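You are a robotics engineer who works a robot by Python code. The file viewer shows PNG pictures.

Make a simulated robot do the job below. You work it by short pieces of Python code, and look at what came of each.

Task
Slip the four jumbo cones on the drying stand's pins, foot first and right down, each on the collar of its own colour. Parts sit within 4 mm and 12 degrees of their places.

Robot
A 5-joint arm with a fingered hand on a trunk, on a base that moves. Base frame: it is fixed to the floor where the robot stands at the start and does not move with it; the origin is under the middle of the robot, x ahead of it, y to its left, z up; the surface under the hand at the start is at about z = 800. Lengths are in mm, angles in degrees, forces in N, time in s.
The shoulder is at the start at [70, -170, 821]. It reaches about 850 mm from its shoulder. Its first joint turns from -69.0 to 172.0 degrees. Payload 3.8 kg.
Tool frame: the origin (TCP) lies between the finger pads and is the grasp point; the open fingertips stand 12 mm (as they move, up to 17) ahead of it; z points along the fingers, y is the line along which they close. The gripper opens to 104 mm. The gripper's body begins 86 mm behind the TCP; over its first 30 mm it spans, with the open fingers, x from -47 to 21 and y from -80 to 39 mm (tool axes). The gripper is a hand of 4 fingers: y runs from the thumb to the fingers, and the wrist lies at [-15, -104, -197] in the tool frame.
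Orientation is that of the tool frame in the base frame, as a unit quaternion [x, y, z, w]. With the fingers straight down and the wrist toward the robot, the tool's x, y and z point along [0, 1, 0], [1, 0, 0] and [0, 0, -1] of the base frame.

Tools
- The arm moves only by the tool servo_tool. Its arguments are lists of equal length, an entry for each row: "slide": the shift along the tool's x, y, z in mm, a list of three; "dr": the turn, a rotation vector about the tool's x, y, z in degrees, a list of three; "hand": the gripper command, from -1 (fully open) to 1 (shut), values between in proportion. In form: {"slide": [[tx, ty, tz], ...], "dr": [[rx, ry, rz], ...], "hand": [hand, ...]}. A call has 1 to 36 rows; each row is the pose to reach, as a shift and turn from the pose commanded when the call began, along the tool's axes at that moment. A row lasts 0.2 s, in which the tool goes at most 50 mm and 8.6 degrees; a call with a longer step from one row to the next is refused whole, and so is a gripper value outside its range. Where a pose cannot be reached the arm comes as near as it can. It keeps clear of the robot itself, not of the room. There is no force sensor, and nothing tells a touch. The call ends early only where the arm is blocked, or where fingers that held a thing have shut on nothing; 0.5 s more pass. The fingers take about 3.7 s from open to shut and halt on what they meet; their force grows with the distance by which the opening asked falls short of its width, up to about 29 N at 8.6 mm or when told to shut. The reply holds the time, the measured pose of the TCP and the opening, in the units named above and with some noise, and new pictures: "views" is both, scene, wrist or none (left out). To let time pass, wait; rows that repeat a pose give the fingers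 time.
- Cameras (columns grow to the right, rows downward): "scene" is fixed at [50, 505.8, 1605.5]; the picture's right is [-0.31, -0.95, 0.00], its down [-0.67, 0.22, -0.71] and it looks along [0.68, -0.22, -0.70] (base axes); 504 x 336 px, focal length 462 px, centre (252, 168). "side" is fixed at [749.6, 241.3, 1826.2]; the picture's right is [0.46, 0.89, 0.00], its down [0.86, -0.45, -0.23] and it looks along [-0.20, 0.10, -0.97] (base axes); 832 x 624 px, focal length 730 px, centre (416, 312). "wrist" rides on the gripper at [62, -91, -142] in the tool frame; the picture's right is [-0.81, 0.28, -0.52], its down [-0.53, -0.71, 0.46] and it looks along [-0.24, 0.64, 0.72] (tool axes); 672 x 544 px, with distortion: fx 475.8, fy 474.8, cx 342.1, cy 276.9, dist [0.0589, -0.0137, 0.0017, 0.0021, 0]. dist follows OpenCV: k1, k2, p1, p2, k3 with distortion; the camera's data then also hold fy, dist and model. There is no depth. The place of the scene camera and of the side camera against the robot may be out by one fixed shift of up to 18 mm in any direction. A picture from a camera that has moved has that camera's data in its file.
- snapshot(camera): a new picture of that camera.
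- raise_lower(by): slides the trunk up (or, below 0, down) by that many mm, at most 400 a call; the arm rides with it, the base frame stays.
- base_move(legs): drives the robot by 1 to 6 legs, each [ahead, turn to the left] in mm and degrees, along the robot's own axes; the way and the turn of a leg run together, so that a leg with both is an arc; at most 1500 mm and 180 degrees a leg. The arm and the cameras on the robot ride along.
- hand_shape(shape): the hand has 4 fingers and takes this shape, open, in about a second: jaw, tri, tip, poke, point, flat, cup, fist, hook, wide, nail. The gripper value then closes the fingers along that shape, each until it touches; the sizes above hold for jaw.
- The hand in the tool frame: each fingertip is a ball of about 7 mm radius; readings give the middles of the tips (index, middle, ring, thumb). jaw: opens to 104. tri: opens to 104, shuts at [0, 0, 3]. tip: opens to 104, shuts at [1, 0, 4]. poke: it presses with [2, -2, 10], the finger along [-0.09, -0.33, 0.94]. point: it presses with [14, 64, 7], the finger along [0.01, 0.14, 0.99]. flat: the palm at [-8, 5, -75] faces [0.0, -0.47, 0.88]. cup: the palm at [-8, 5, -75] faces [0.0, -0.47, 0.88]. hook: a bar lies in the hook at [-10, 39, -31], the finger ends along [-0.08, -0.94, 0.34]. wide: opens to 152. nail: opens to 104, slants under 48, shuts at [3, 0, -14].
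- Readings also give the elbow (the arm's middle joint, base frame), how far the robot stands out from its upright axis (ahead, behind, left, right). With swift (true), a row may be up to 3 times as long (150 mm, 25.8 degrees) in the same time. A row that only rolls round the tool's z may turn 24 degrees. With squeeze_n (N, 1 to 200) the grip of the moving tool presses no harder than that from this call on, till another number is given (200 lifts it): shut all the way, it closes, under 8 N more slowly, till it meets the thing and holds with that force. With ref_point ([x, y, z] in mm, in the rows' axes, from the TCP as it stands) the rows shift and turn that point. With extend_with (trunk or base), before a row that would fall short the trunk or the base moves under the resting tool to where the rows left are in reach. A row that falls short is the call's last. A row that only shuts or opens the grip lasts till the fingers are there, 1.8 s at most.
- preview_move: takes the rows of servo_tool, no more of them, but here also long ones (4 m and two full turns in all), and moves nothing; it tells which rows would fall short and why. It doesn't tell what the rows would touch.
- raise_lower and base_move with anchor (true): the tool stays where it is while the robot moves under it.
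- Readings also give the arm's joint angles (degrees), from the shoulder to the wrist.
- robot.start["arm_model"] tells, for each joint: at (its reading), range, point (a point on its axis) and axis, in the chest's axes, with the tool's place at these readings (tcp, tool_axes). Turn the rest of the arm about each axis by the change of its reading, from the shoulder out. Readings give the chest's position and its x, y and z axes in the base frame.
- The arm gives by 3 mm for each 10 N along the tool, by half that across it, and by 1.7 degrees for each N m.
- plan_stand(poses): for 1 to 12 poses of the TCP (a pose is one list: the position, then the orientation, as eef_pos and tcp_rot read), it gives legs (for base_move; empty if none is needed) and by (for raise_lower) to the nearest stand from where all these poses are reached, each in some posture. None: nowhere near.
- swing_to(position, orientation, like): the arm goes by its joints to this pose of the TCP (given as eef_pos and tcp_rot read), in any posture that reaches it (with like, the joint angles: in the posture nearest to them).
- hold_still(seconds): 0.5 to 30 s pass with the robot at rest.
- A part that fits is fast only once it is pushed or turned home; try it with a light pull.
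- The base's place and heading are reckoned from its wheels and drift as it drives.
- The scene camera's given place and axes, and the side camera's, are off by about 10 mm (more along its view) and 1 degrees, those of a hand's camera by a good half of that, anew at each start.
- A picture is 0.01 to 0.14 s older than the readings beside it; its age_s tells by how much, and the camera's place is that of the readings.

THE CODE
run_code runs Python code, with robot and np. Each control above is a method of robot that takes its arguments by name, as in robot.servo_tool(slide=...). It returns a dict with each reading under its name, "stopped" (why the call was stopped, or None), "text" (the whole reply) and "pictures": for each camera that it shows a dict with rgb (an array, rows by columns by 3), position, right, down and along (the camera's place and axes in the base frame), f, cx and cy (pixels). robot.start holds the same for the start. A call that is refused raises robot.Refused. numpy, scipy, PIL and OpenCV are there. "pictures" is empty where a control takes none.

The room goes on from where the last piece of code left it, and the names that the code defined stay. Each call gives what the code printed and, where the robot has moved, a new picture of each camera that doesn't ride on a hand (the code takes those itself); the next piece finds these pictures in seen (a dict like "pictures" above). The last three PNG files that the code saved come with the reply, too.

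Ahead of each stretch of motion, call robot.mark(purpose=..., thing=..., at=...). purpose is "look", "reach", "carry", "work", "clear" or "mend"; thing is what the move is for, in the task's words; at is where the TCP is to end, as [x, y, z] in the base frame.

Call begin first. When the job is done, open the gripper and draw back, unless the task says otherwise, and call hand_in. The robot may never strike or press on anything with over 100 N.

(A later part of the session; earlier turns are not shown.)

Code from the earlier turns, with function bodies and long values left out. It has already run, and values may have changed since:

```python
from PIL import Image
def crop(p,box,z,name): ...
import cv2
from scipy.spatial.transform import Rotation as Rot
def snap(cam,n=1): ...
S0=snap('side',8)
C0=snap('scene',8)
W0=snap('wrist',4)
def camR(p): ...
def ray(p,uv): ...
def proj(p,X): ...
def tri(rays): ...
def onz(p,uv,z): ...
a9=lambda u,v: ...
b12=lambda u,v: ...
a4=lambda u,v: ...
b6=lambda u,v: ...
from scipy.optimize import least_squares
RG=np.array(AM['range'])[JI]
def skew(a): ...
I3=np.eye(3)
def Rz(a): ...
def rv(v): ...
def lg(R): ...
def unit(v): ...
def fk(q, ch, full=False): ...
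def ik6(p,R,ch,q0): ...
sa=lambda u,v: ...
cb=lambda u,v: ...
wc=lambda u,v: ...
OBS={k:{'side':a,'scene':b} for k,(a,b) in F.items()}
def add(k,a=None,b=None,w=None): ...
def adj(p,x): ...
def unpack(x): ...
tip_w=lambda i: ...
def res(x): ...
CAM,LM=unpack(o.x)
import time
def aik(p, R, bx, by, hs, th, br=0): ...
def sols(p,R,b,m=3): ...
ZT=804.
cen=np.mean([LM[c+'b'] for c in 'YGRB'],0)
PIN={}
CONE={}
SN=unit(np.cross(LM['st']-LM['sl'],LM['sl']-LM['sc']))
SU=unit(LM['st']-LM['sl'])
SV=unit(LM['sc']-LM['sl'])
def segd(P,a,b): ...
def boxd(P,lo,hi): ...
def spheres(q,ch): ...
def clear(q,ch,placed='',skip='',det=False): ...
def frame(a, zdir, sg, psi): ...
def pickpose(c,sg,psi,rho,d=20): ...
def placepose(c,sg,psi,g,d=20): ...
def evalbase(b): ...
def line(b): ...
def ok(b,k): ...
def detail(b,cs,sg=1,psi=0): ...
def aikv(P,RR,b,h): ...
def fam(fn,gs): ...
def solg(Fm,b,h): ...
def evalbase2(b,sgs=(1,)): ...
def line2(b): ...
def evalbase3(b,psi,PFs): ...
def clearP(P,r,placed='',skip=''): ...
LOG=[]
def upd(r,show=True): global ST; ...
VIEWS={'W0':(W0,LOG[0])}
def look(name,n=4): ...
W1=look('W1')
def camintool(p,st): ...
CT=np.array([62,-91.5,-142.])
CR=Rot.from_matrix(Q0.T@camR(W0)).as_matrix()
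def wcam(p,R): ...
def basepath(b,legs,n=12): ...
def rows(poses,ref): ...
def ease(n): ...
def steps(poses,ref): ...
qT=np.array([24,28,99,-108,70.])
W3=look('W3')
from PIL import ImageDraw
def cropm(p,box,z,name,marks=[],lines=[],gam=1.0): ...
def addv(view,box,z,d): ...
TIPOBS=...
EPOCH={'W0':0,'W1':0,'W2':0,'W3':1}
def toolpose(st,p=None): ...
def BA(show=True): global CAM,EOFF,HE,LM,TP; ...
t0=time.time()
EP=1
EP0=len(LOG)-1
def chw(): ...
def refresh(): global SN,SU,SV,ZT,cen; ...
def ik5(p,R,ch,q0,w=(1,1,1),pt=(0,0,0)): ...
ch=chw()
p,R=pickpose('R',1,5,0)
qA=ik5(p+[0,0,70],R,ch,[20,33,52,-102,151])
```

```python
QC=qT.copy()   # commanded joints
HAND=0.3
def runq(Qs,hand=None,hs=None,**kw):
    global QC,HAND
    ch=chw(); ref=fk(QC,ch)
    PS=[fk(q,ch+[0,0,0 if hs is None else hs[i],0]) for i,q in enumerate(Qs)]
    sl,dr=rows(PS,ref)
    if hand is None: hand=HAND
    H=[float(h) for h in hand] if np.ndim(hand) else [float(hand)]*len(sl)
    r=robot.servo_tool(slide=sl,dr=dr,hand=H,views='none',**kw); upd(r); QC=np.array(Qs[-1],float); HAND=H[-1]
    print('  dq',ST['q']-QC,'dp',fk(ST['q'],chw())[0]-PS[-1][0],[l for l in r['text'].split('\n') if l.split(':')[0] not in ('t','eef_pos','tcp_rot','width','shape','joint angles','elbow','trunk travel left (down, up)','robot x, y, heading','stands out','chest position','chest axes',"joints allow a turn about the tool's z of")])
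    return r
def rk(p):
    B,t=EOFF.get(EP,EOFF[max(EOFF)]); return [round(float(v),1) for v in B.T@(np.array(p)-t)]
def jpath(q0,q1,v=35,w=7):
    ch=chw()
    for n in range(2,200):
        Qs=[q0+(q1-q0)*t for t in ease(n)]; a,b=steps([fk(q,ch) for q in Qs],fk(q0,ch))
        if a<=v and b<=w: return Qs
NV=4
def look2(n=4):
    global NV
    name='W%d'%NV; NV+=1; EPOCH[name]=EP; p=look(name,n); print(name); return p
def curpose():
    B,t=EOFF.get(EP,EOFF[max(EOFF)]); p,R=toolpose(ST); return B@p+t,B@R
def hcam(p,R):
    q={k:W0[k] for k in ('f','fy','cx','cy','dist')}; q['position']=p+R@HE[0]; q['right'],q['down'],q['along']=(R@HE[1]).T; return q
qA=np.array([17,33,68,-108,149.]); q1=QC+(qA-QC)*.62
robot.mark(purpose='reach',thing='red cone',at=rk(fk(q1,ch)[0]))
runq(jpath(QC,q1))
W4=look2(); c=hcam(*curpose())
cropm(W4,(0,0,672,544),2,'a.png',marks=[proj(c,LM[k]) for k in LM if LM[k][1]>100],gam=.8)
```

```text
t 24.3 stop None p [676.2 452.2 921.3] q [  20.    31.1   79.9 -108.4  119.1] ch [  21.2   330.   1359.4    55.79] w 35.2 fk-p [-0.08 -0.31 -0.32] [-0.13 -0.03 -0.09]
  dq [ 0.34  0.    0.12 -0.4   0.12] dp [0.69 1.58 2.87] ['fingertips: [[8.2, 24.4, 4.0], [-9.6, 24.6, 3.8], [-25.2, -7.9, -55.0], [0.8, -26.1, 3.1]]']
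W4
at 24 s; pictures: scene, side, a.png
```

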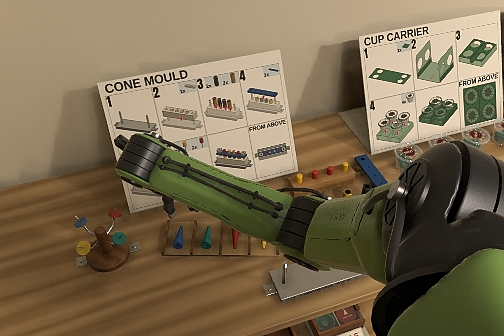

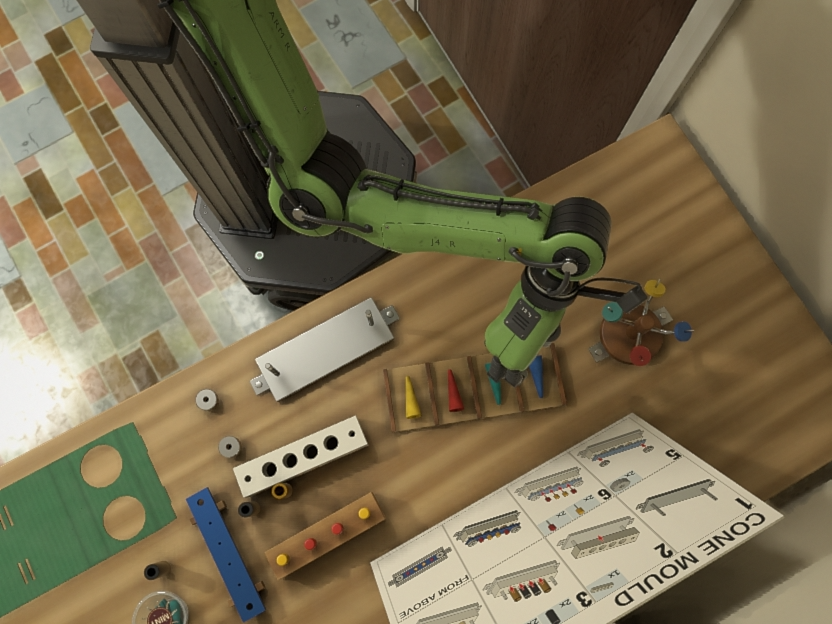

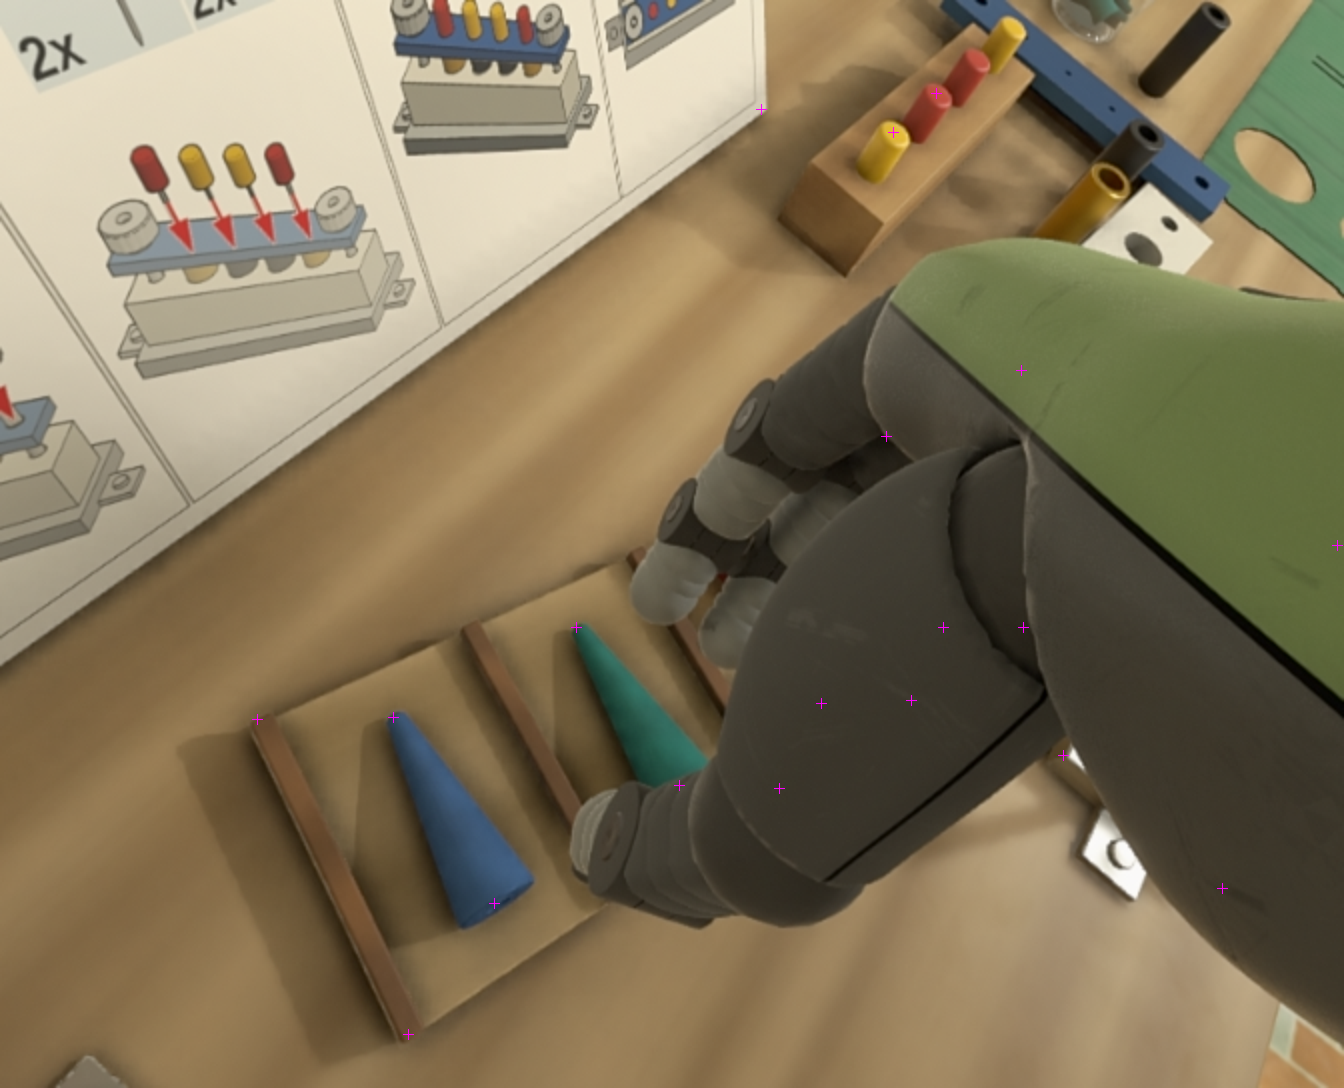

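```python
cropm(W4,(110,260,370,535),4.5,'a.png',gam=.7)
cropm(W4,(360,0,672,150),4.5,'b.png',gam=.8)
cropm(S0,(375,335,575,445),7,'c.png',gam=.8)
```

```text
at 24 s; pictures: a.png, b.png, c.png
```

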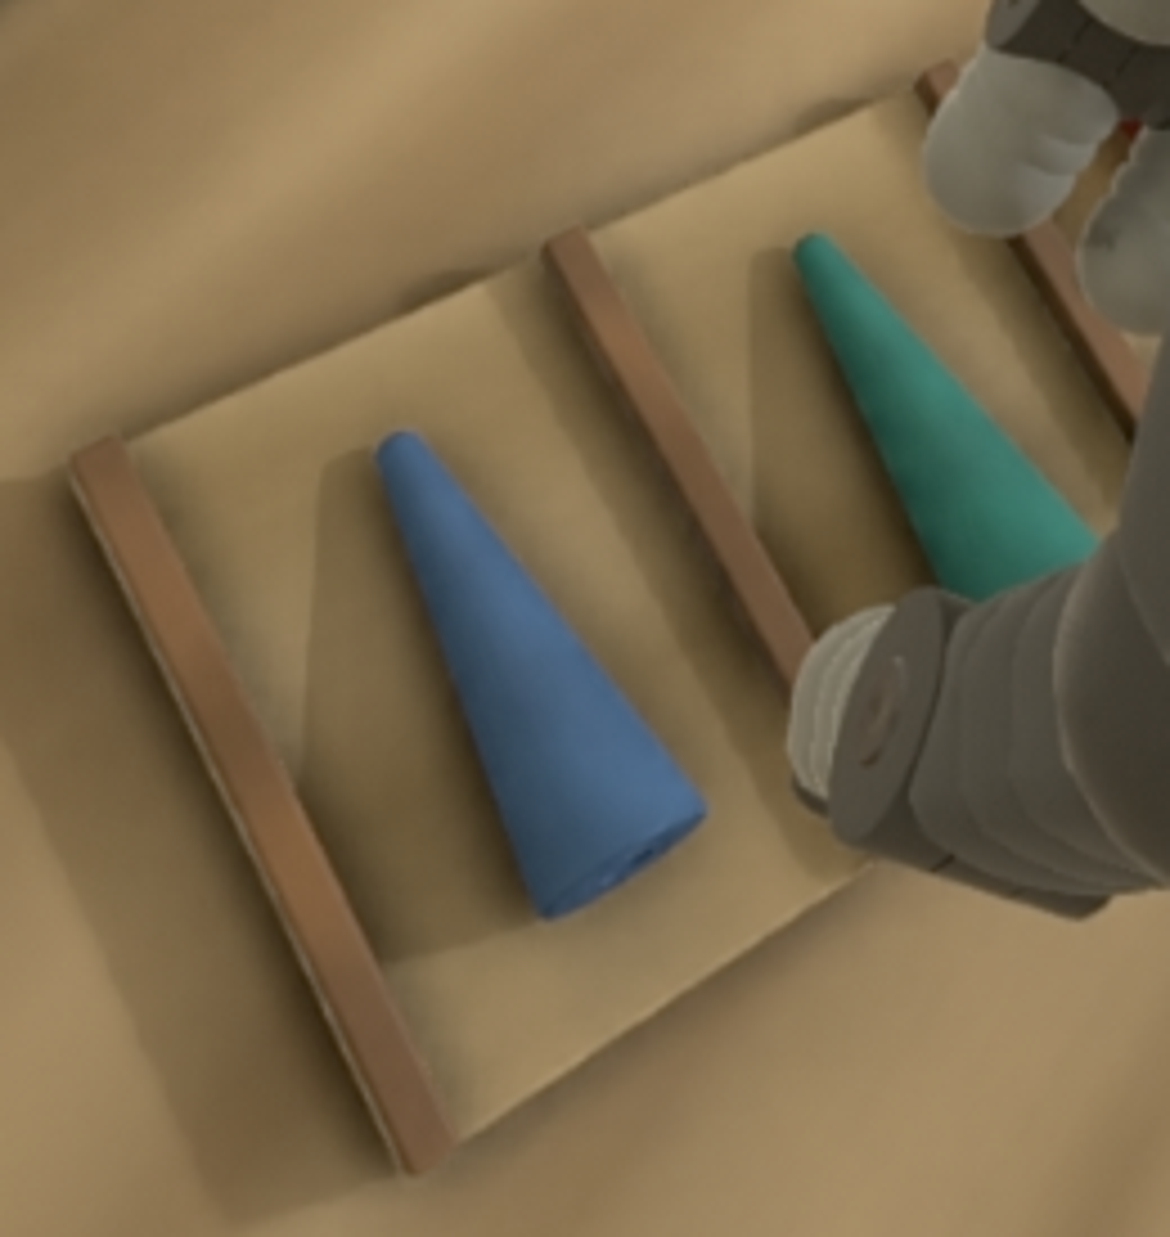

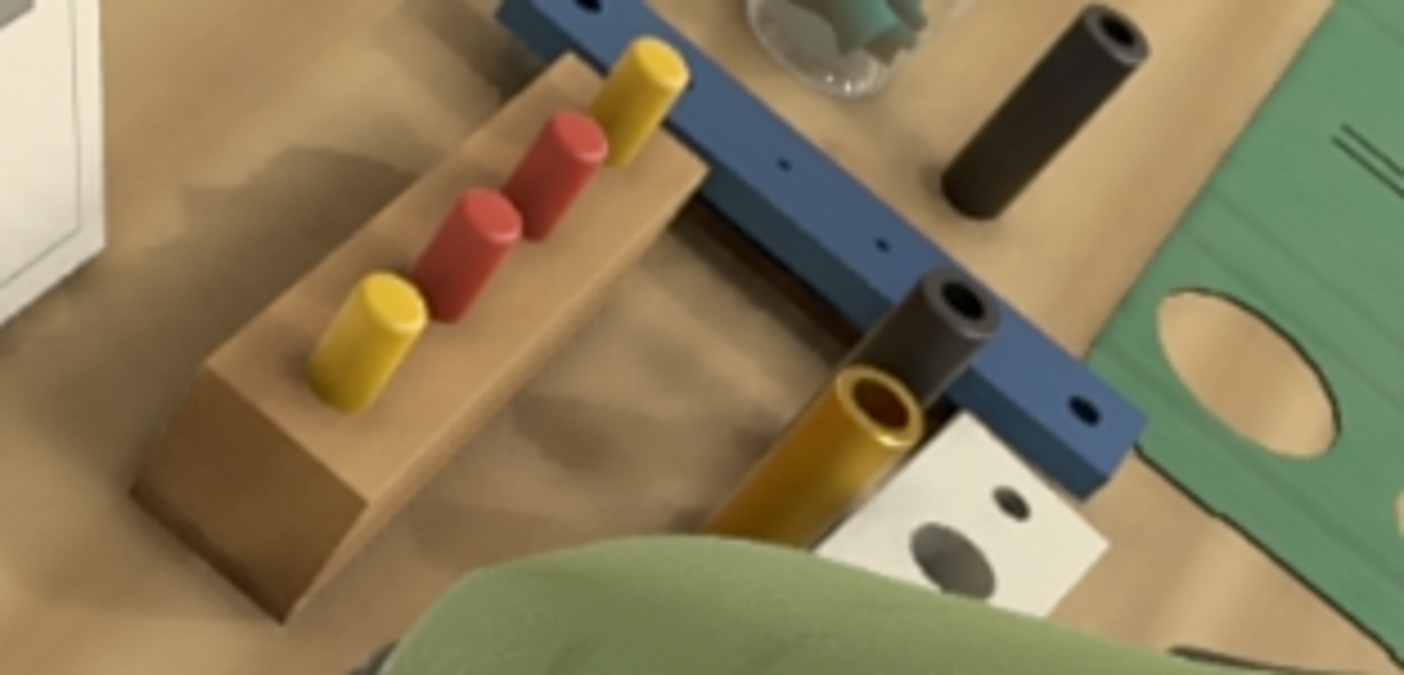

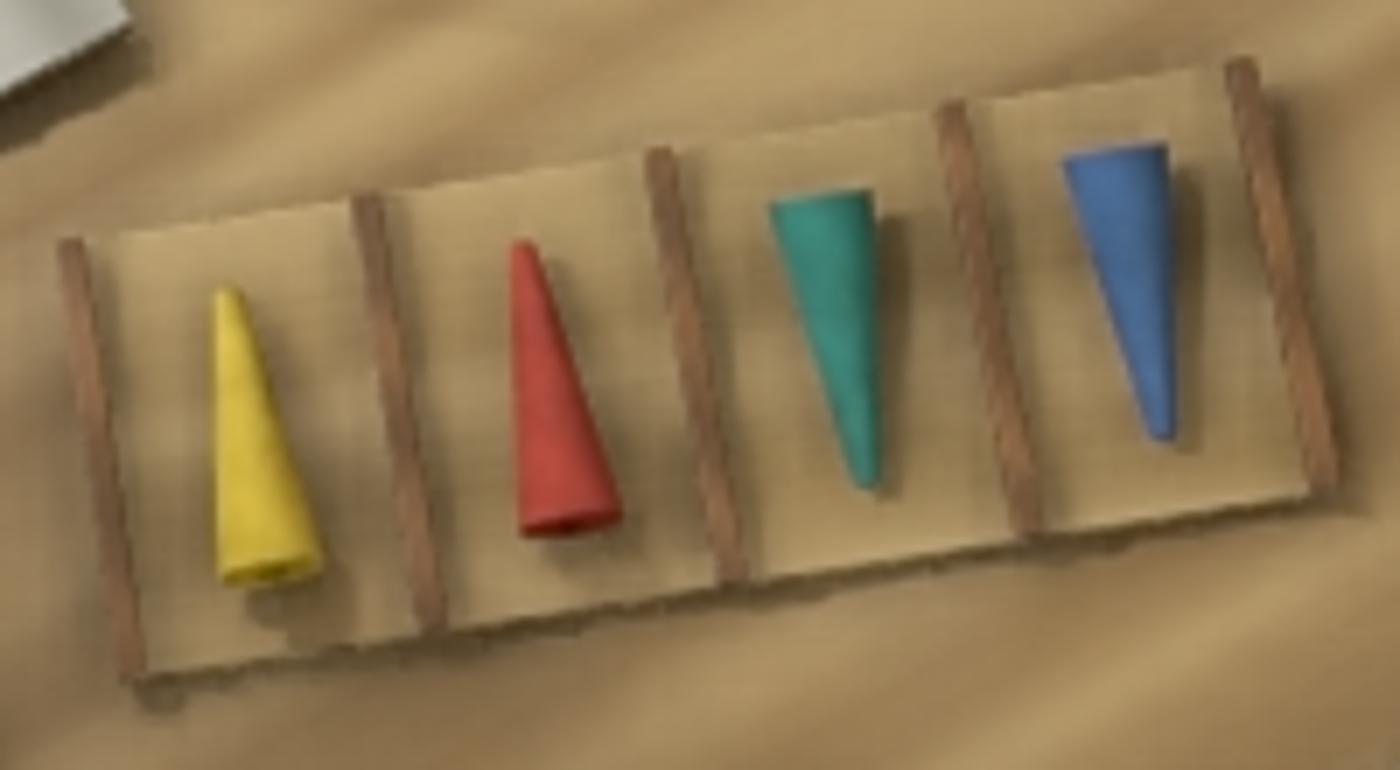

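```python
addv('W4',(110,260),4.5,{'tr4':(97,447),'tr3':(433,1160),'d4f':(564,235),'d3f':(938,68),'btip':(397,444),'gtip':(811,246),'bfoot':(626,862)})
addv('W4',(360,0),4.5,{'sc':(105,247),'p1':(394,302),'p2':(494,216),'p3':(581,137),'p4':(663,64),'h4':(784,164),'h5':(882,244),'h6':(1085,410),'t1':(1117,35),'t2':(962,301),'t3':(879,404),'w1':(1011,503),'w2':(953,561)})
addv('side',(375,335),7,{'tr1':(70,238),'tr2':(132,681),'d2n':(367,194),'d2f':(430,631),'d3n':(658,147),'d3f':(733,583),'d4n':(950,101),'d4f':(1030,535),'tr3':(1240,58),'tr4':(1325,486),'ytip':(226,288),'rtip':(523,242),'gtip':(869,487),'btip':(1163,438)})
BA(); refresh()
from scipy.ndimage import map_coordinates
from scipy.spatial import ConvexHull
def perp(a):
    e=unit(np.cross(a,[0,0,1.] if abs(a[2])<.95 else [1.,0,0])); return e,np.cross(a,e)
TH=np.linspace(0,2*np.pi,73)[:-1]
def circ(c,a,r):
    e,f=perp(a); return c+r*(np.cos(TH)[:,None]*e+np.sin(TH)[:,None]*f)
def outline(cam,f,a,shape):
    P=np.vstack([proj(cam,circ(f+a*h,a,r)) for h,r in shape]); return P[ConvexHull(P).vertices]
def sdist(H,pts):
    D=np.roll(H,-1,0)-H; N=np.stack([D[:,1],-D[:,0]],-1); N/=np.linalg.norm(N,axis=1)[:,None]+1e-12
    return (pts@N.T-(H*N).sum(1)).max(1)
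def iscol(rgb,c):
    hsv=cv2.cvtColor(np.asarray(rgb,np.float32).reshape(-1,1,3)/255,cv2.COLOR_RGB2HSV).reshape(np.shape(rgb)); h,s_,v=hsv[...,0],hsv[...,1],hsv[...,2]
    return {'R':((h<13)|(h>345))&(s_>.55),'G':(h>135)&(h<190)&(s_>.3),'B':(h>195)&(h<240)&(s_>.25),'Y':(h>42)&(h<62)&(s_>.68)}[c]&(v>.06)
def edges(img,H,c,rng=5,step=1.5,g=2.0):
    A=img['rgbf'] if 'rgbf' in img else img['rgb'].astype(float)
    D=np.roll(H,-1,0)-H; L=np.linalg.norm(D,axis=1); cs=np.r_[0,np.cumsum(L)]; out=[]; ts=np.arange(-rng-g-1,rng+g+1.01,.25); k=int(g*4)
    for s_ in np.arange(0,cs[-1],step):
        i=np.searchsorted(cs,s_,'right')-1; p=H[i]+D[i]*(s_-cs[i])/L[i]; n=np.array([D[i,1],-D[i,0]])/L[i]
        Q=p+ts[:,None]*n
        if Q.min()<1 or Q[:,0].max()>A.shape[1]-1 or Q[:,1].max()>A.shape[0]-1: continue
        V=np.stack([map_coordinates(A[...,j],[Q[:,1]-.5,Q[:,0]-.5],order=1) for j in range(3)],-1); m=iscol(V,c)
        idx=[j for j in np.where(m[:-1]&~m[1:])[0] if k+3<=j<len(ts)-k-3]
        if not idx: continue
        j=min(idx,key=lambda j:abs(ts[j]))
        if not m[j-k] or m[j+k]: continue
        ci,co=V[j-k],V[j+k]
        if np.linalg.norm(ci-co)<15: continue
        al=((V[j-k:j+k+1]-co)@(ci-co)/((ci-co)@(ci-co))).clip(-.1,1.1); t=ts[j-k]+.25*(al.sum()-.5*al[0]-.5*al[-1])
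        grey=(co.max()-co.min())/max(co.max(),1)<.28 and co.max()<150
        out.append(np.r_[p+t*n,grey])
    return np.array(out).reshape(-1,3)
CSH=[(0,10.),(60,2.5)]
def fitshape(c,f,a,views,shape=None,free=False,rngs=(5,3,2),prior=(30,20),usegrey=False,ret=False):
    shape=shape or CSH; f0,a0=np.array(f),np.array(a); e1,e2=perp(a0)
    def un(x):
        sh=[(shape[0][0],shape[0][1]+x[5]),(shape[1][0]+x[6],shape[1][1]+x[7])] if free else shape
        return f0+x[:3],unit(a0+np.radians(x[3])*e1+np.radians(x[4])*e2),sh
    x=np.zeros(8 if free else 5)
    for rg in rngs:
        E=[edges(img,outline(cam,*un(x)),c,rg,g=2.0 if 'dist' in cam else 1.5,step=1.5 if 'dist' in cam else 1) for img,cam in views]
        E=[e[:,:2] if usegrey else e[e[:,2]==0,:2] for e in E]
        def res(x): return np.concatenate([sdist(outline(cam,*un(x)),e)/.3 for (img,cam),e in zip(views,E) if len(e)]+[x[:3]/prior[0],x[3:5]/prior[1]])
        o=least_squares(res,x,loss='cauchy',f_scale=1.5,diff_step=None); x=o.x
    f,a,sh=un(x); sd=np.sqrt(np.diag(np.linalg.pinv(o.jac.T@o.jac)))
    print(c,'f',f,'a',np.round(a,3).tolist(),'az %.1f el %.1f'%(np.degrees(np.arctan2(a[1],a[0])),np.degrees(np.arcsin(a[2]))),np.round(sh,2).tolist() if free else '','n',[len(e) for e in E],'med %.2f'%(np.median(np.abs(o.fun))*.3),'sd',sd)
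    return (f,a,E) if ret else (f,a)
V=lambda *n:[({'side':S0,'scene':C0}[k] if k[0]=='s' else VIEWS[k][0],CAM[k]) for k in n]
for c,vv in [('B',V('side','scene','W3','W4')),('G',V('side','scene','W4')),('Y',V('side','scene','W3')),('R',V('side','scene','W3'))]:
    fitshape(c,*CONE[c],vv,free=True)
for c in 'YGRB': fitshape(c,*PIN[c],V('side','scene','W3'),shape=[(0,13.),(-6,13.)],free=True)
```

```text
cost 291.7 cams [ 1.3  -0.27 19.77 -0.06  0.07 -0.44  7.01 -5.91  9.6   0.16 -0.88 -0.18]
HE [-5.67 -1.3  -1.63  0.14 -0.23 -0.08] sd [0.76 1.11 1.33 0.1  0.09 0.25] base [ 3.55 -7.85 -0.45] sd [2.91 2.09 0.12]
W0 [ 0.12 -0.1   0.22  0.   -0.01 -0.01]; W1 [-0.08 -0.05 -0.02 -0.    0.02  0.02]; W3 [-0.09 -0.14 -0.17  0.01 -0.01 -0.01]; W4 [ 0.1   0.13  0.02 -0.01  0.02  0.  ]; 
big [('h4', 'W4', array([20.1, 18.1])), ('h5', 'W4', array([20.7, 18.4]))]
Yb [673.58 648.9  888.07] [3.78 2.5  2.02]
Yt [667.9  654.45 900.99] [3.8  2.52 2.03]
Gb [674.85 578.39 887.75] [3.49 2.28 1.95]
Gt [668.93 572.38 901.58] [3.45 2.26 1.96]
Rb [745.17 579.66 888.91] [3.55 2.3  1.95]
Rt [750.86 574.15 902.08] [3.54 2.28 1.91]
Bb [743.73 650.24 888.95] [3.85 2.52 2.02]
Bt [748.83 655.61 902.56] [3.87 2.53 1.97]
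post [709.72 614.21 885.41] [3.66 2.4  1.99]
s1 [710.65 558.09 806.53] [3.45 2.29 2.31]
s2 [708.07 669.93 805.63] [3.93 2.66 2.28]
ytip [613.71 297.85 812.81] [2.31 1.57 2.02]
rtip [633.66 355.73 812.95] [2.55 1.71 2.03]
gtip [709.37 393.92 811.64] [2.77 1.81 2.04]
btip [729.16 451.39 811.87] [3.01 1.97 2.06]
gfoot [655.01 412.77 819.41] [2.81 1.86 2.19]
bfoot [674.49 470.47 819.01] [3.04 2.01 2.06]
tr1 [589.84 274.43 814.33] [2.2  1.53 2.  ]
tr2 [674.54 244.47 812.55] [2.16 1.45 2.06]
tr3 [669.47 504.47 812.77] [3.17 2.12 2.01]
tr4 [753.21 475.15 813.26] [3.14 2.06 2.12]
m1 [486.9  304.82 813.18] [2.31 1.74 2.1 ]
sl [807.78 554.6  807.9 ] [3.54 2.33 2.02]
st [ 956.87  557.37 1067.54] [3.78 2.5  2.07]
m3 [555.51 306.43 813.34] [2.34 1.67 2.2 ]
d2n [609.98 332.17 814.38] [2.45 1.68 2.1 ]
d3n [629.51 389.43 814.3 ] [2.69 1.81 2.12]
d3f [713.73 360.03 813.6 ] [2.63 1.73 2.08]
d4f [733.58 417.52 813.68] [2.88 1.88 2.17]
B f [674.49 470.51 818.86] a [0.93, -0.331, -0.159] az -19.6 el -9.1 [[0.0, 10.85], [59.07, 2.65]] n [50, 50, 66, 180] med 0.18 sd [0.09 0.05 0.28 0.1  0.49 0.03 0.16 0.04]
G f [654.69 412.84 818.76] a [0.939, -0.323, -0.121] az -19.0 el -6.9 [[0.0, 10.81], [58.23, 2.5]] n [98, 53, 121] med 0.16 sd [0.12 0.12 0.26 0.19 0.45 0.04 0.24 0.05]
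Y f [668.11 277.62 821.74] a [-0.93, 0.338, -0.147] az 160.0 el -8.4 [[0.0, 8.6], [58.91, 2.09]] n [87, 51, 108] med 0.28 sd [0.12 0.21 0.27 0.31 0.45 0.08 0.28 0.07]
R f [688.02 336.69 820.88] a [-0.935, 0.313, -0.168] az 161.5 el -9.7 [[0.0, 10.21], [58.72, 2.17]] n [100, 59, 60] med 0.22 sd [0.21 0.13 0.35 0.21 0.55 0.11 0.3  0.08]
Y f [673.26 648.79 888.01] a [-0.352, 0.351, 0.868] az 135.1 el 60.2 [[0.0, 13.24], [-6.54, 13.05]] n [54, 43, 112] med 0.15 sd [0.1  0.13 0.28 0.79 1.06 0.05 0.36 0.07]
G f [674.08 577.65 889.66] a [-0.318, -0.38, 0.868] az -129.9 el 60.3 [[0.0, 12.02], [-3.41, 13.18]] n [6, 42, 42] med 0.12 sd [1.17 1.4  3.19 1.33 1.54 1.66 3.67 0.07]
R f [744.99 579.78 887.92] a [0.352, -0.342, 0.871] az -44.2 el 60.6 [[0.0, 13.23], [-5.83, 13.04]] n [65, 36, 74] med 0.12 sd [0.14 0.1  0.21 0.56 1.04 0.07 0.42 0.12]
B f [743.67 649.96 888.13] a [0.354, 0.354, 0.866] az 45.0 el 60.0 [[0.0, 13.0], [-6.16, 12.71]] n [4, 11, 44] med 0.05 sd [0.38 0.18 0.78 0.58 1.64 0.15 0.66 0.18]
at 24 s; pictures: none, as the robot has not moved
```

```python
del OBS['h5']['W4']; addv('W4',(360,0),4.5,{'h3':(784,164),'h4':(882,244)}); BA(False); refresh()
def hsvat(img,u,v): return cv2.cvtColor(np.float32(img['rgbf'][int(v),int(u)]).reshape(1,1,3)/255,cv2.COLOR_RGB2HSV)[0,0].round(2).tolist()
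for img,v,us in [(S0,410,range(402,424,2)),(W3,442,range(496,532,3)),(C0,228,range(257,272,2)),(S0,404,range(445,467,2))]: print([tuple(np.round(hsvat(img,u,v),2).tolist()) for u in us])
```

```text
cost 44.2 cams [ 2.14  0.19 19.47 -0.08  0.14 -0.4   6.88 -6.02  9.55  0.13 -0.86 -0.14]
HE [-5.84 -1.18 -1.63  0.17 -0.21 -0.11] sd [0.76 1.11 1.33 0.09 0.09 0.25] base [ 2.96 -7.84 -0.39] sd [2.9  2.09 0.12]
W0 [ 0.08 -0.08  0.19  0.01 -0.01 -0.01]; W1 [-0.05 -0.08 -0.02 -0.01  0.01  0.01]; W3 [-0.07 -0.14 -0.12  0.01 -0.   -0.03]; W4 [ 0.07  0.13  0.01 -0.01  0.01  0.03]; 
big []
[(36.41, 0.52, 0.41), (38.93, 0.6, 0.39), (45.53, 0.66, 0.67), (47.08, 0.77, 0.74), (47.34, 0.77, 0.77), (47.27, 0.78, 0.75), (46.94, 0.77, 0.72), (45.76, 0.8, 0.63), (43.39, 0.79, 0.51), (39.34, 0.7, 0.34), (36.0, 0.53, 0.34)]
[(36.32, 0.59, 0.31), (35.71, 0.72, 0.17), (40.11, 0.89, 0.2), (41.67, 0.91, 0.31), (42.83, 0.87, 0.4), (43.75, 0.84, 0.49), (44.75, 0.82, 0.58), (46.35, 0.79, 0.69), (46.76, 0.77, 0.79), (47.14, 0.75, 0.86), (43.72, 0.69, 0.61), (36.35, 0.52, 0.38)]
[(33.42, 0.6, 0.35), (38.97, 0.89, 0.36), (42.29, 0.83, 0.56), (44.03, 0.77, 0.72), (44.59, 0.75, 0.77), (42.45, 0.65, 0.68), (33.93, 0.62, 0.42), (32.96, 0.58, 0.41)]
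[(35.69, 0.53, 0.47), (30.99, 0.56, 0.48), (12.21, 0.72, 0.54), (5.82, 0.74, 0.63), (5.89, 0.74, 0.64), (5.89, 0.75, 0.62), (6.23, 0.75, 0.6), (6.28, 0.76, 0.52), (9.07, 0.81, 0.39), (24.08, 0.58, 0.37), (35.32, 0.54, 0.36)]
at 24 s; pictures: none, as the robot has not moved
```

```python
def iscol(rgb,c):
    hsv=cv2.cvtColor(np.asarray(rgb,np.float32).reshape(-1,1,3)/255,cv2.COLOR_RGB2HSV).reshape(np.shape(rgb)); h,s_,v=hsv[...,0],hsv[...,1],hsv[...,2]
    return {'R':((h<15)|(h>345))&(s_>.55),'G':(h>125)&(h<190)&(s_>.25),'B':(h>192)&(h<245)&(s_>.22),'Y':(h>39.5)&(h<62)&(s_>.70)}[c]&(v>.06)
def edges(img,H,c,rng=5,step=1.5,g=2.0):
    A=img['rgbf'] if 'rgbf' in img else img['rgb'].astype(float)
    D=np.roll(H,-1,0)-H; L=np.linalg.norm(D,axis=1); cs=np.r_[0,np.cumsum(L)]; out=[]; ts=np.arange(-rng-g-1,rng+g+1.01,.25); k=int(g*4)
    for s_ in np.arange(0,cs[-1]-1e-6,step):
        i=np.searchsorted(cs,s_,'right')-1; p=H[i]+D[i]*(s_-cs[i])/L[i]; n=np.array([D[i,1],-D[i,0]])/L[i]
        Q=p+ts[:,None]*n
        if Q.min()<1 or Q[:,0].max()>A.shape[1]-1 or Q[:,1].max()>A.shape[0]-1: continue
        V=np.stack([map_coordinates(A[...,j],[Q[:,1]-.5,Q[:,0]-.5],order=1) for j in range(3)],-1); m=iscol(V,c)
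        idx=[j for j in np.where(m[:-1]&~m[1:])[0] if k+3<=j<len(ts)-k-4]
        if not idx: continue
        j=min(idx,key=lambda j:abs(ts[j]))
        if not m[j-k] or m[j+k]: continue
        ci,co=V[j-k],V[j+k+1]
        ab=np.linalg.lstsq(np.stack([ci,co],1),V[j-k:j+k+2].T,rcond=None)[0]; al=(ab[0]/np.maximum(ab.sum(0),.2)).clip(-.1,1.1)
        t=ts[j-k]+.25*(al.sum()-.5*al[0]-.5*al[-1]); cc=V[j+k+3]
        grey=(cc.max()-cc.min())/max(cc.max(),1)<.3 and cc.max()<150
        out.append(np.r_[p+t*n,grey])
    return np.array(out).reshape(-1,3)
for c,vv in [('B',V('side','scene','W3','W4')),('G',V('side','scene','W4')),('Y',V('side','scene','W3')),('R',V('side','scene','W3'))]:
    fitshape(c,*CONE[c],vv,free=True)
for c in 'YGRB': fitshape(c,*PIN[c],V('side','scene','W3'),shape=[(0,13.),(-6,13.)],free=True)
```

```text
B f [673.75 470.64 819.42] a [0.935, -0.326, -0.137] az -19.2 el -7.9 [[0.0, 10.91], [58.49, 2.74]] n [98, 52, 68, 181] med 0.15 sd [0.06 0.04 0.21 0.08 0.33 0.03 0.14 0.04]
G f [654.27 412.77 818.68] a [0.939, -0.322, -0.123] az -18.9 el -7.1 [[0.0, 10.89], [58.0, 2.69]] n [100, 54, 122] med 0.15 sd [0.16 0.11 0.23 0.16 0.4  0.05 0.23 0.04]
Y f [668.34 279.95 819.2 ] a [-0.936, 0.334, -0.11] az 160.4 el -6.3 [[0.0, 10.42], [58.94, 2.24]] n [89, 39, 109] med 0.25 sd [0.09 0.16 0.26 0.29 0.46 0.08 0.17 0.07]
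R f [688.35 336.59 819.76] a [-0.937, 0.321, -0.136] az 161.1 el -7.8 [[0.0, 10.74], [58.47, 2.86]] n [102, 63, 60] med 0.13 sd [0.11 0.1  0.33 0.16 0.47 0.09 0.2  0.06]
Y f [673.37 649.55 884.98] a [-0.372, 0.382, 0.846] az 134.3 el 57.8 [[0.0, 13.03], [-7.34, 12.96]] n [52, 41, 110] med 0.27 sd [0.14 0.15 0.34 0.84 1.18 0.05 0.4  0.09]
G f [674.69 579.29 886.48] a [-0.311, -0.153, 0.938] az -153.8 el 69.7 [[0.0, 13.15], [-3.18, 12.74]] n [61, 42, 73] med 0.14 sd [0.07 0.05 0.23 0.95 1.43 0.04 0.73 0.15]
R f [744.5  579.79 887.57] a [0.356, -0.341, 0.87] az -43.8 el 60.5 [[0.0, 13.36], [-6.02, 12.97]] n [65, 36, 75] med 0.10 sd [0.13 0.09 0.2  0.51 0.94 0.07 0.37 0.1 ]
B f [742.97 649.99 887.71] a [0.349, 0.348, 0.87] az 44.9 el 60.5 [[0.0, 12.98], [-6.13, 12.54]] n [52, 30, 79] med 0.16 sd [0.14 0.1  0.26 0.44 0.94 0.08 0.36 0.11]
at 24 s; pictures: none, as the robot has not moved
```

```python
CSH=[(0,10.9),(58.5,2.7)]; KSH=[(0,13.1),(-6,13.)]
for c,vv in [('B',V('side','scene','W3','W4')),('G',V('side','scene','W4')),('Y',V('side','scene','W3')),('R',V('side','scene','W3'))]:
    CONE[c]=fitshape(c,*CONE[c],vv)
def graspfor(c,psi,d=21.5,hm=7.8,fz=None,dy=0.):
    f,a=CONE[c]; h=unit([a[0],a[1],0]); a=h*np.cos(np.radians(8))-np.array([0,0,np.sin(np.radians(8))])
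    f=np.r_[f[:2],f[2] if fz is None else fz]; floor=f[2]-10.8
    R=frame(a,np.array([0,0,-1.]),1,psi); p=f+a*d-R@np.array([0,-.5+dy,3.6])
    p[2]+=floor+hm-(p+R@np.array([-9.6,16,3.8]))[2]
    return p,R
def fixq():
    global QC
    QC=ik5(*curpose(),chw(),ST['q'])[0]
ch=chw(); pG,RGp=graspfor('R',2,fz=819.4); print(pG,ik5(pG,RGp,ch,qA))
qU,e,er=ik5(pG+[0,0,35],RGp,ch,qA); print(qU,e,er)
fixq(); Qs=jpath(QC,qU,v=28); print([clear(q,ch)[0].round() for q in Qs])
robot.mark(purpose='reach',thing='red cone',at=rk(pG))
runq(Qs,hand=0.52)
W5=look2(); c=hcam(*curpose())
cl=lambda H:np.vstack([H,H[:1]])
cropm(W5,(0,0,672,544),2,'a.png',marks=[proj(c,LM[k]) for k in LM if LM[k][1]<500],lines=[cl(outline(c,*CONE[k],CSH)) for k in 'YRG'],gam=.8)
```

```text
B f [673.76 470.64 819.44] a [0.935, -0.326, -0.137] az -19.2 el -7.8  n [98, 52, 68, 181] med 0.17 sd [0.06 0.04 0.19 0.07 0.3 ]
G f [654.02 412.94 818.95] a [0.936, -0.325, -0.132] az -19.1 el -7.6  n [99, 54, 121] med 0.13 sd [0.08 0.08 0.2  0.14 0.31]
Y f [668.58 279.57 818.24] a [-0.939, 0.328, -0.103] az 160.7 el -5.9  n [91, 41, 108] med 0.39 sd [0.08 0.14 0.24 0.24 0.41]
R f [688.22 336.59 819.55] a [-0.937, 0.323, -0.131] az 161.0 el -7.5  n [102, 61, 60] med 0.14 sd [0.1  0.1  0.27 0.16 0.41]
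[667.34 343.26 821.81] (array([  24.18,   30.13,   47.82, -102.41,  147.72]), array([-0., -0.,  0.]), array([ 0.37, -0.17,  0.12]))
[  22.44   31.63   56.64 -110.53  147.06] [ 0.  0. -0.] [-1.18  0.58 -0.4 ]
[np.float64(106.0), np.float64(105.0), np.float64(94.0), np.float64(83.0), np.float64(73.0), np.float64(66.0), np.float64(62.0)]
t 26.0 stop None p [664.8 348.3 854.9] q [  22.4   31.8   56.4 -110.4  146.8] ch [  21.2   330.   1359.4    55.78] w 22.3 fk-p [1.33 0.43 1.72] [ 0.02 -0.05 -0.07]
  dq [-0.04  0.17 -0.24  0.13 -0.26] dp [ 0.77 -2.28 -0.19] ['fingertips: [[9.3, 19.9, 3.4], [-9.3, 20.3, 3.8], [-25.1, -7.1, -56.5], [0.3, -19.7, 2.7]]']
W5
at 26 s; pictures: scene, side, a.png
```

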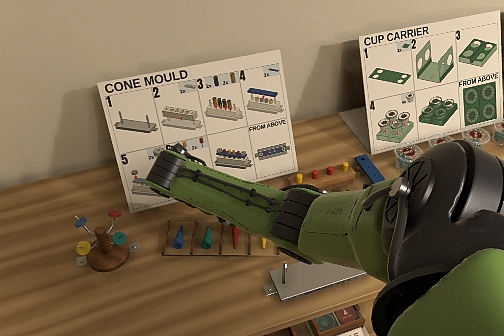

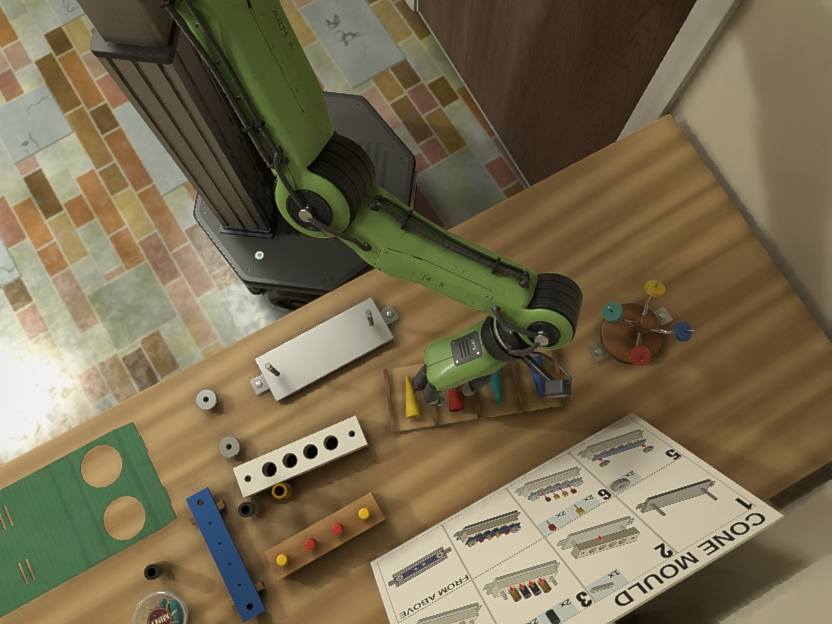

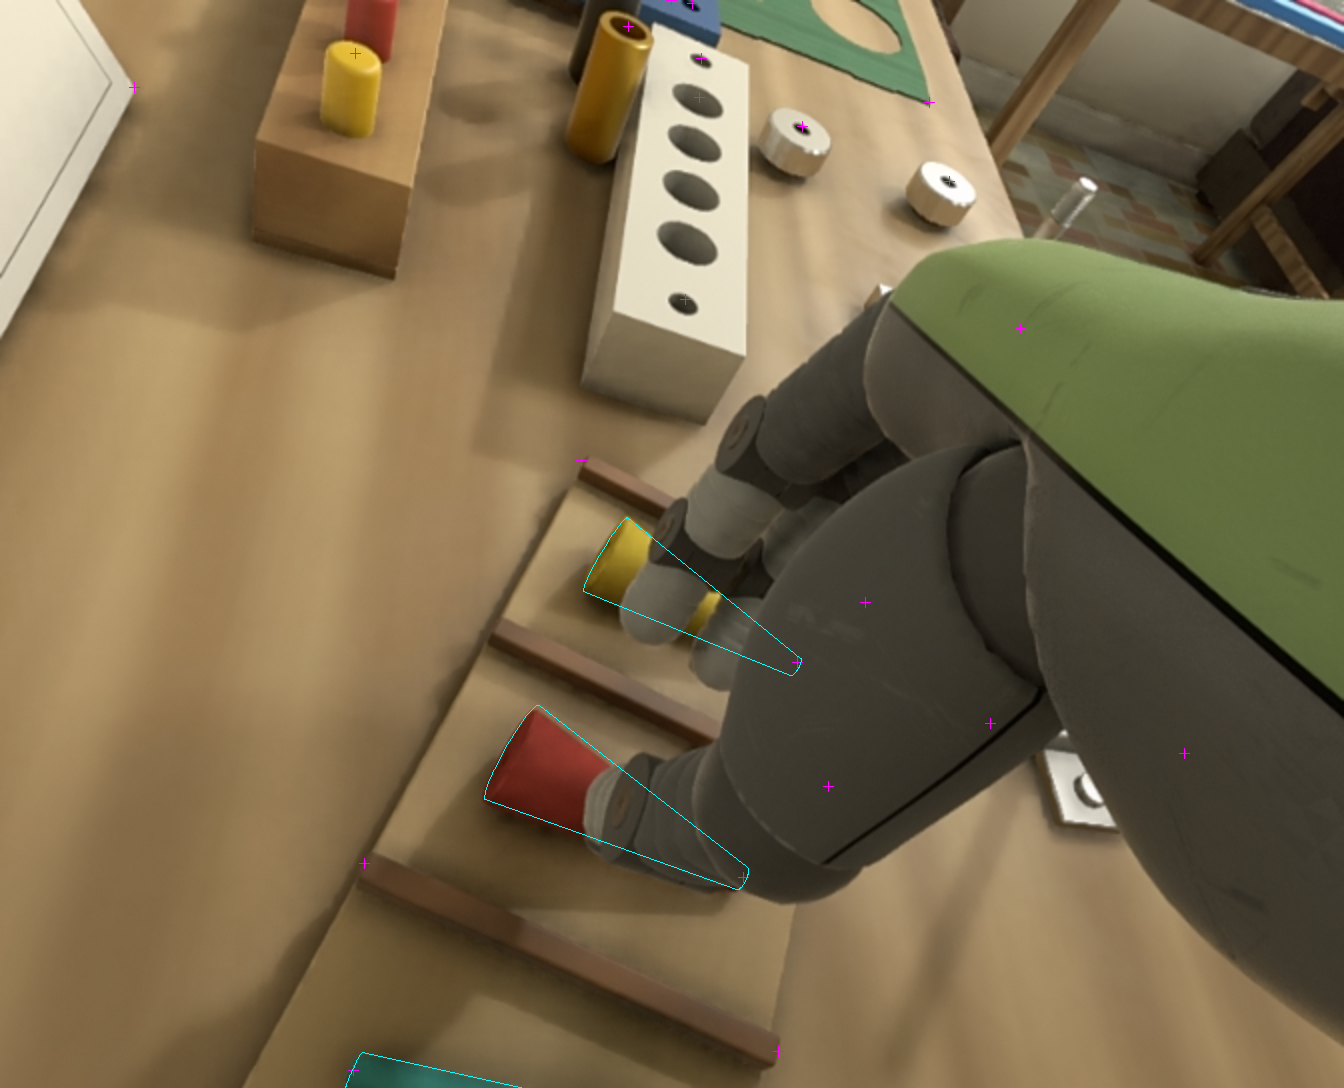

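```python
addv('W5',(0,0),2,{'sc':(134,89),'p1':(353,57),'t3':(627,29),'w1':(701,61),'w2':(698,101),'w3':(683,304),'n1':(802,128),'n2':(948,182),'gc2':(929,102),'tr2':(583,461),'d3f':(365,863),'d3n':(777,1050),'d2f':(495,624)})
TIPOBS+=[('W5',0,(651/2,613/2)),('W5',1,(720/2,661/2))]
BA(False); refresh()
for c,vv in [('B',V('side','scene','W3','W4')),('G',V('side','scene','W4','W5')),('Y',V('side','scene','W3','W5')),('R',V('side','scene','W3','W5'))]:
    CONE[c]=fitshape(c,*CONE[c],vv)
print([LM[k][2].round(1) for k in ('tr1','tr2','d2n','d2f','d3n','d3f','tr3','tr4')],TP['W5'][0],curpose()[0])
ch=chw(); pG,RGp=graspfor('R',2); print(pG)
QC=ik5(*TP['W5'],ch,ST['q'])[0]; p1=TP['W5'][0]
def linepath(p1,p2,R,n,q0,lat=2.0,**kw):
    Qs=[];ch=chw()
    for t in ease(n):
        p=p1+(p2-p1)*np.array([min(1,lat*t),min(1,lat*t),t]); q0=ik5(p,R,ch,q0,**kw)[0]; Qs.append(q0)
    return Qs
Qs=linepath(p1,pG+[0,0,1.0],RGp,7,QC,lat=3)
robot.mark(purpose='reach',thing='red cone',at=rk(pG))
runq(Qs)
W6=look2(); c=hcam(*curpose()); print(curpose()[0]-pG)
cropm(W6,(200,230,460,490),4.5,'a.png',marks=[proj(c,LM[k]) for k in LM if LM[k][1]<500],lines=[cl(outline(c,*CONE[k],CSH)) for k in 'YRG'],gam=.7)
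```

```text
cost 48.4 cams [ 3.73  0.75 20.78 -0.08  0.2  -0.44  6.77 -4.73 10.78  0.15 -0.84 -0.18]
HE [-5.52 -1.11 -2.07  0.17 -0.2  -0.06] sd [0.6  0.93 1.14 0.08 0.08 0.22] base [ 3.46 -6.75 -0.4 ] sd [2.75 1.57 0.11]
W0 [ 0.04 -0.08  0.11  0.01 -0.   -0.  ]; W1 [-0.02 -0.09  0.02 -0.01  0.    0.01]; W3 [-0.09 -0.16 -0.11  0.    0.   -0.03]; W4 [ 0.06  0.08 -0.21  0.02  0.01  0.04]; W5 [ 0.04  0.07  0.25 -0.01 -0.   -0.02]; 
big []
B f [674.45 471.65 819.31] a [0.935, -0.327, -0.138] az -19.3 el -7.9  n [97, 52, 68, 181] med 0.19 sd [0.06 0.04 0.19 0.07 0.3 ]
G f [654.72 413.68 818.47] a [0.94, -0.319, -0.121] az -18.8 el -6.9  n [98, 54, 122, 47] med 0.15 sd [0.06 0.08 0.21 0.12 0.32]
Y f [669.29 280.39 819.72] a [-0.936, 0.325, -0.138] az 160.8 el -7.9  n [92, 40, 105, 54] med 0.38 sd [0.05 0.13 0.17 0.2  0.3 ]
R f [689.13 337.8  818.57] a [-0.943, 0.311, -0.121] az 161.7 el -7.0  n [101, 62, 59, 104] med 0.19 sd [0.04 0.08 0.15 0.14 0.26]
[np.float64(814.1), np.float64(812.7), np.float64(814.2), np.float64(812.6), np.float64(814.0), np.float64(813.4), np.float64(812.6), np.float64(812.9)] [668.05 341.94 856.01] [668.01 341.87 855.76]
[668.16 344.19 820.98]
t 27.9 stop None p [665.7 350.8 823.3] q [  23.8   30.3   48.8 -102.6  147.1] ch [  21.1   329.9  1359.4    55.78] w 22.3 fk-p [0.79 0.37 0.44] [-0.02 -0.04  0.07]
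  dq [ 0.05  0.09  0.24 -0.23 -0.08] dp [0.89 0.4  1.76] ['fingertips: [[9.3, 19.9, 3.4], [-9.3, 20.3, 3.8], [-25.1, -7.1, -56.5], [0.3, -19.7, 2.7]]']
W6
[0.49 0.15 2.54]
at 28 s; pictures: scene, side, a.png
```

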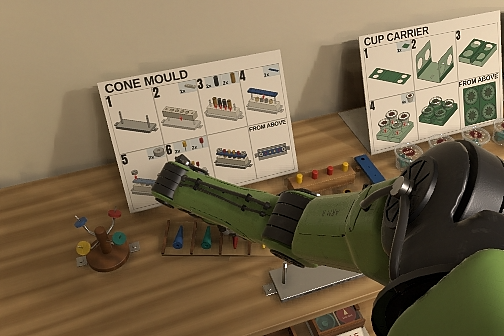

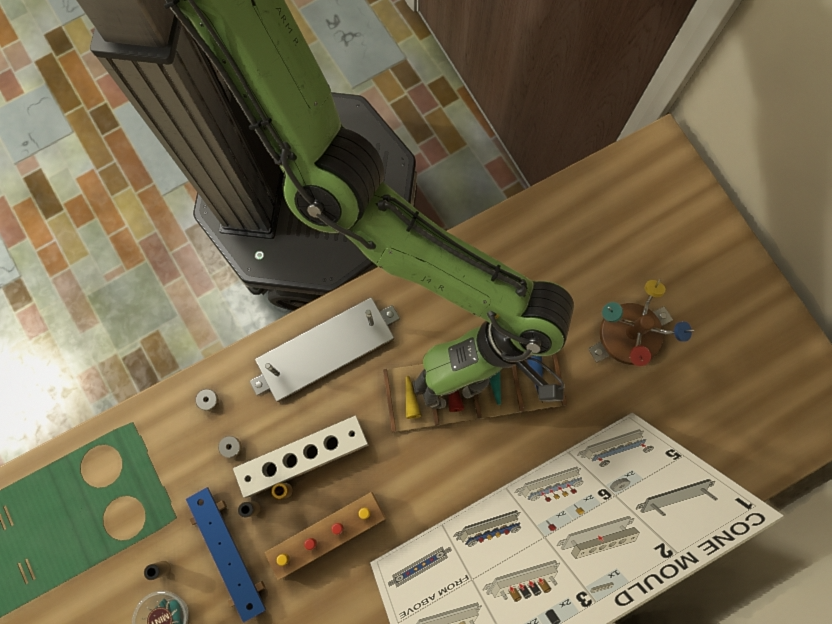

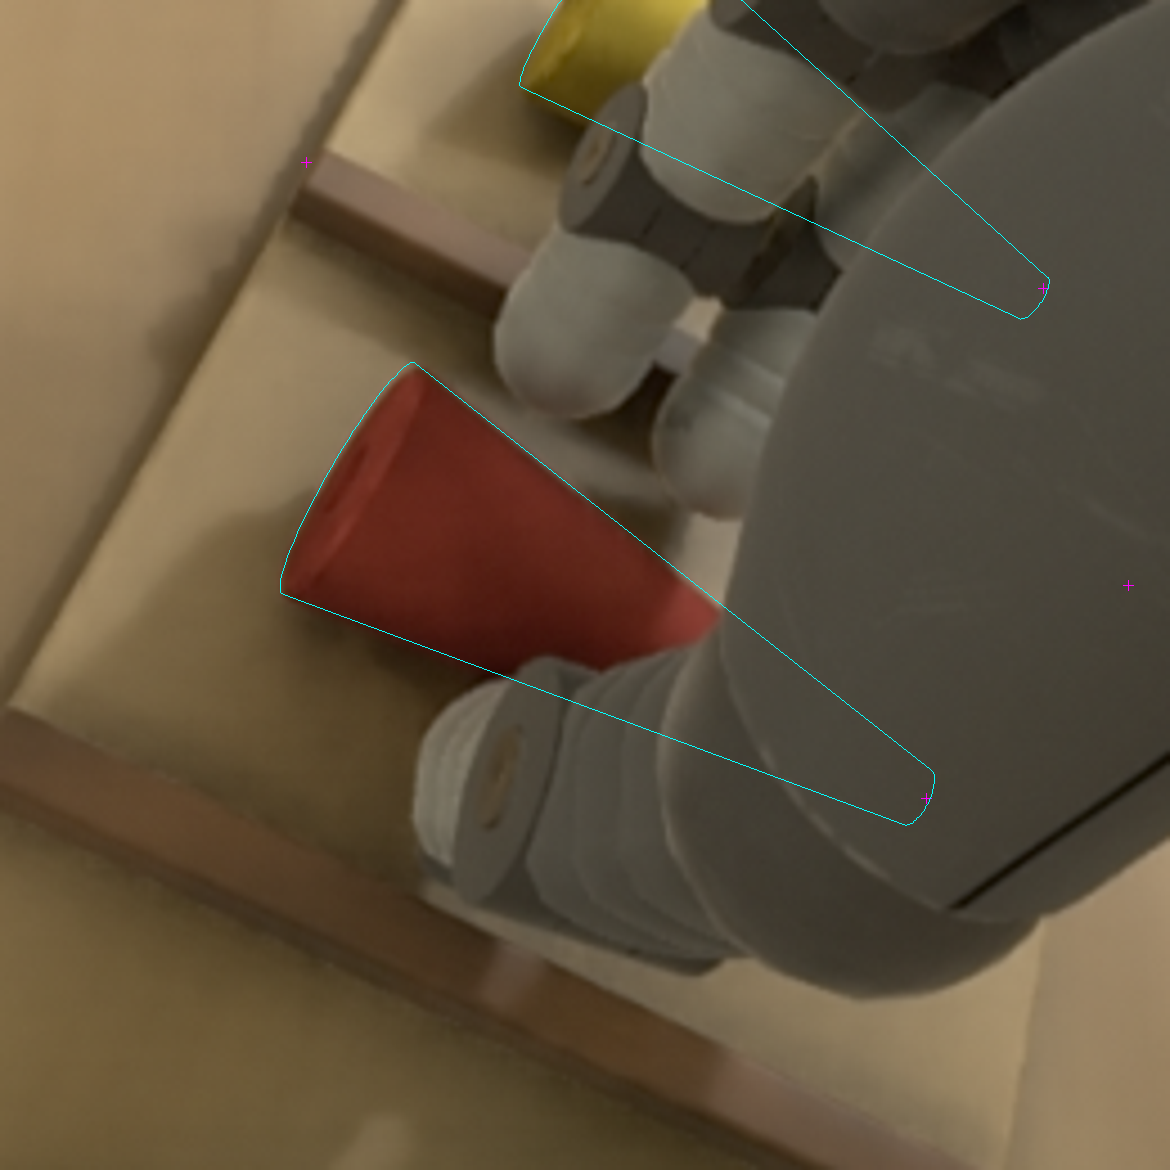

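```python
ch=chw(); pc,Rc=fk(QC,ch); q2=ik5(pc+[0,0,-1.5],Rc,ch,QC)[0]
robot.mark(purpose='reach',thing='red cone',at=rk(pG))
runq([q2,q2],hand=[0.6,1],squeeze_n=8)
W7=look2(); c=hcam(*curpose()); print(curpose()[0]-pG)
cropm(W7,(200,230,460,490),4.5,'a.png',marks=[proj(c,LM[k]) for k in LM if LM[k][1]<500],lines=[cl(outline(c,*CONE[k],CSH)) for k in 'YRG'],gam=.7)
```

```text
t 29.4 stop None p [665.7 351.2 820.6] q [  23.8   30.2   48.5 -102.3  147.1] ch [  21.1   330.   1359.4    55.79] w 8.3 fk-p [0.09 0.09 1.33] [0.03 0.03 0.12]
  dq [-0.04  0.05  0.36 -0.31 -0.1 ] dp [0.19 0.42 1.45] ['fingertips: [[9.1, 13.0, 5.0], [-9.7, 12.7, 4.0], [-24.7, -7.4, -59.6], [0.3, -11.3, 3.0]]']
W7
[0.15 0.41 0.29]
at 29 s; pictures: scene, side, a.png
```

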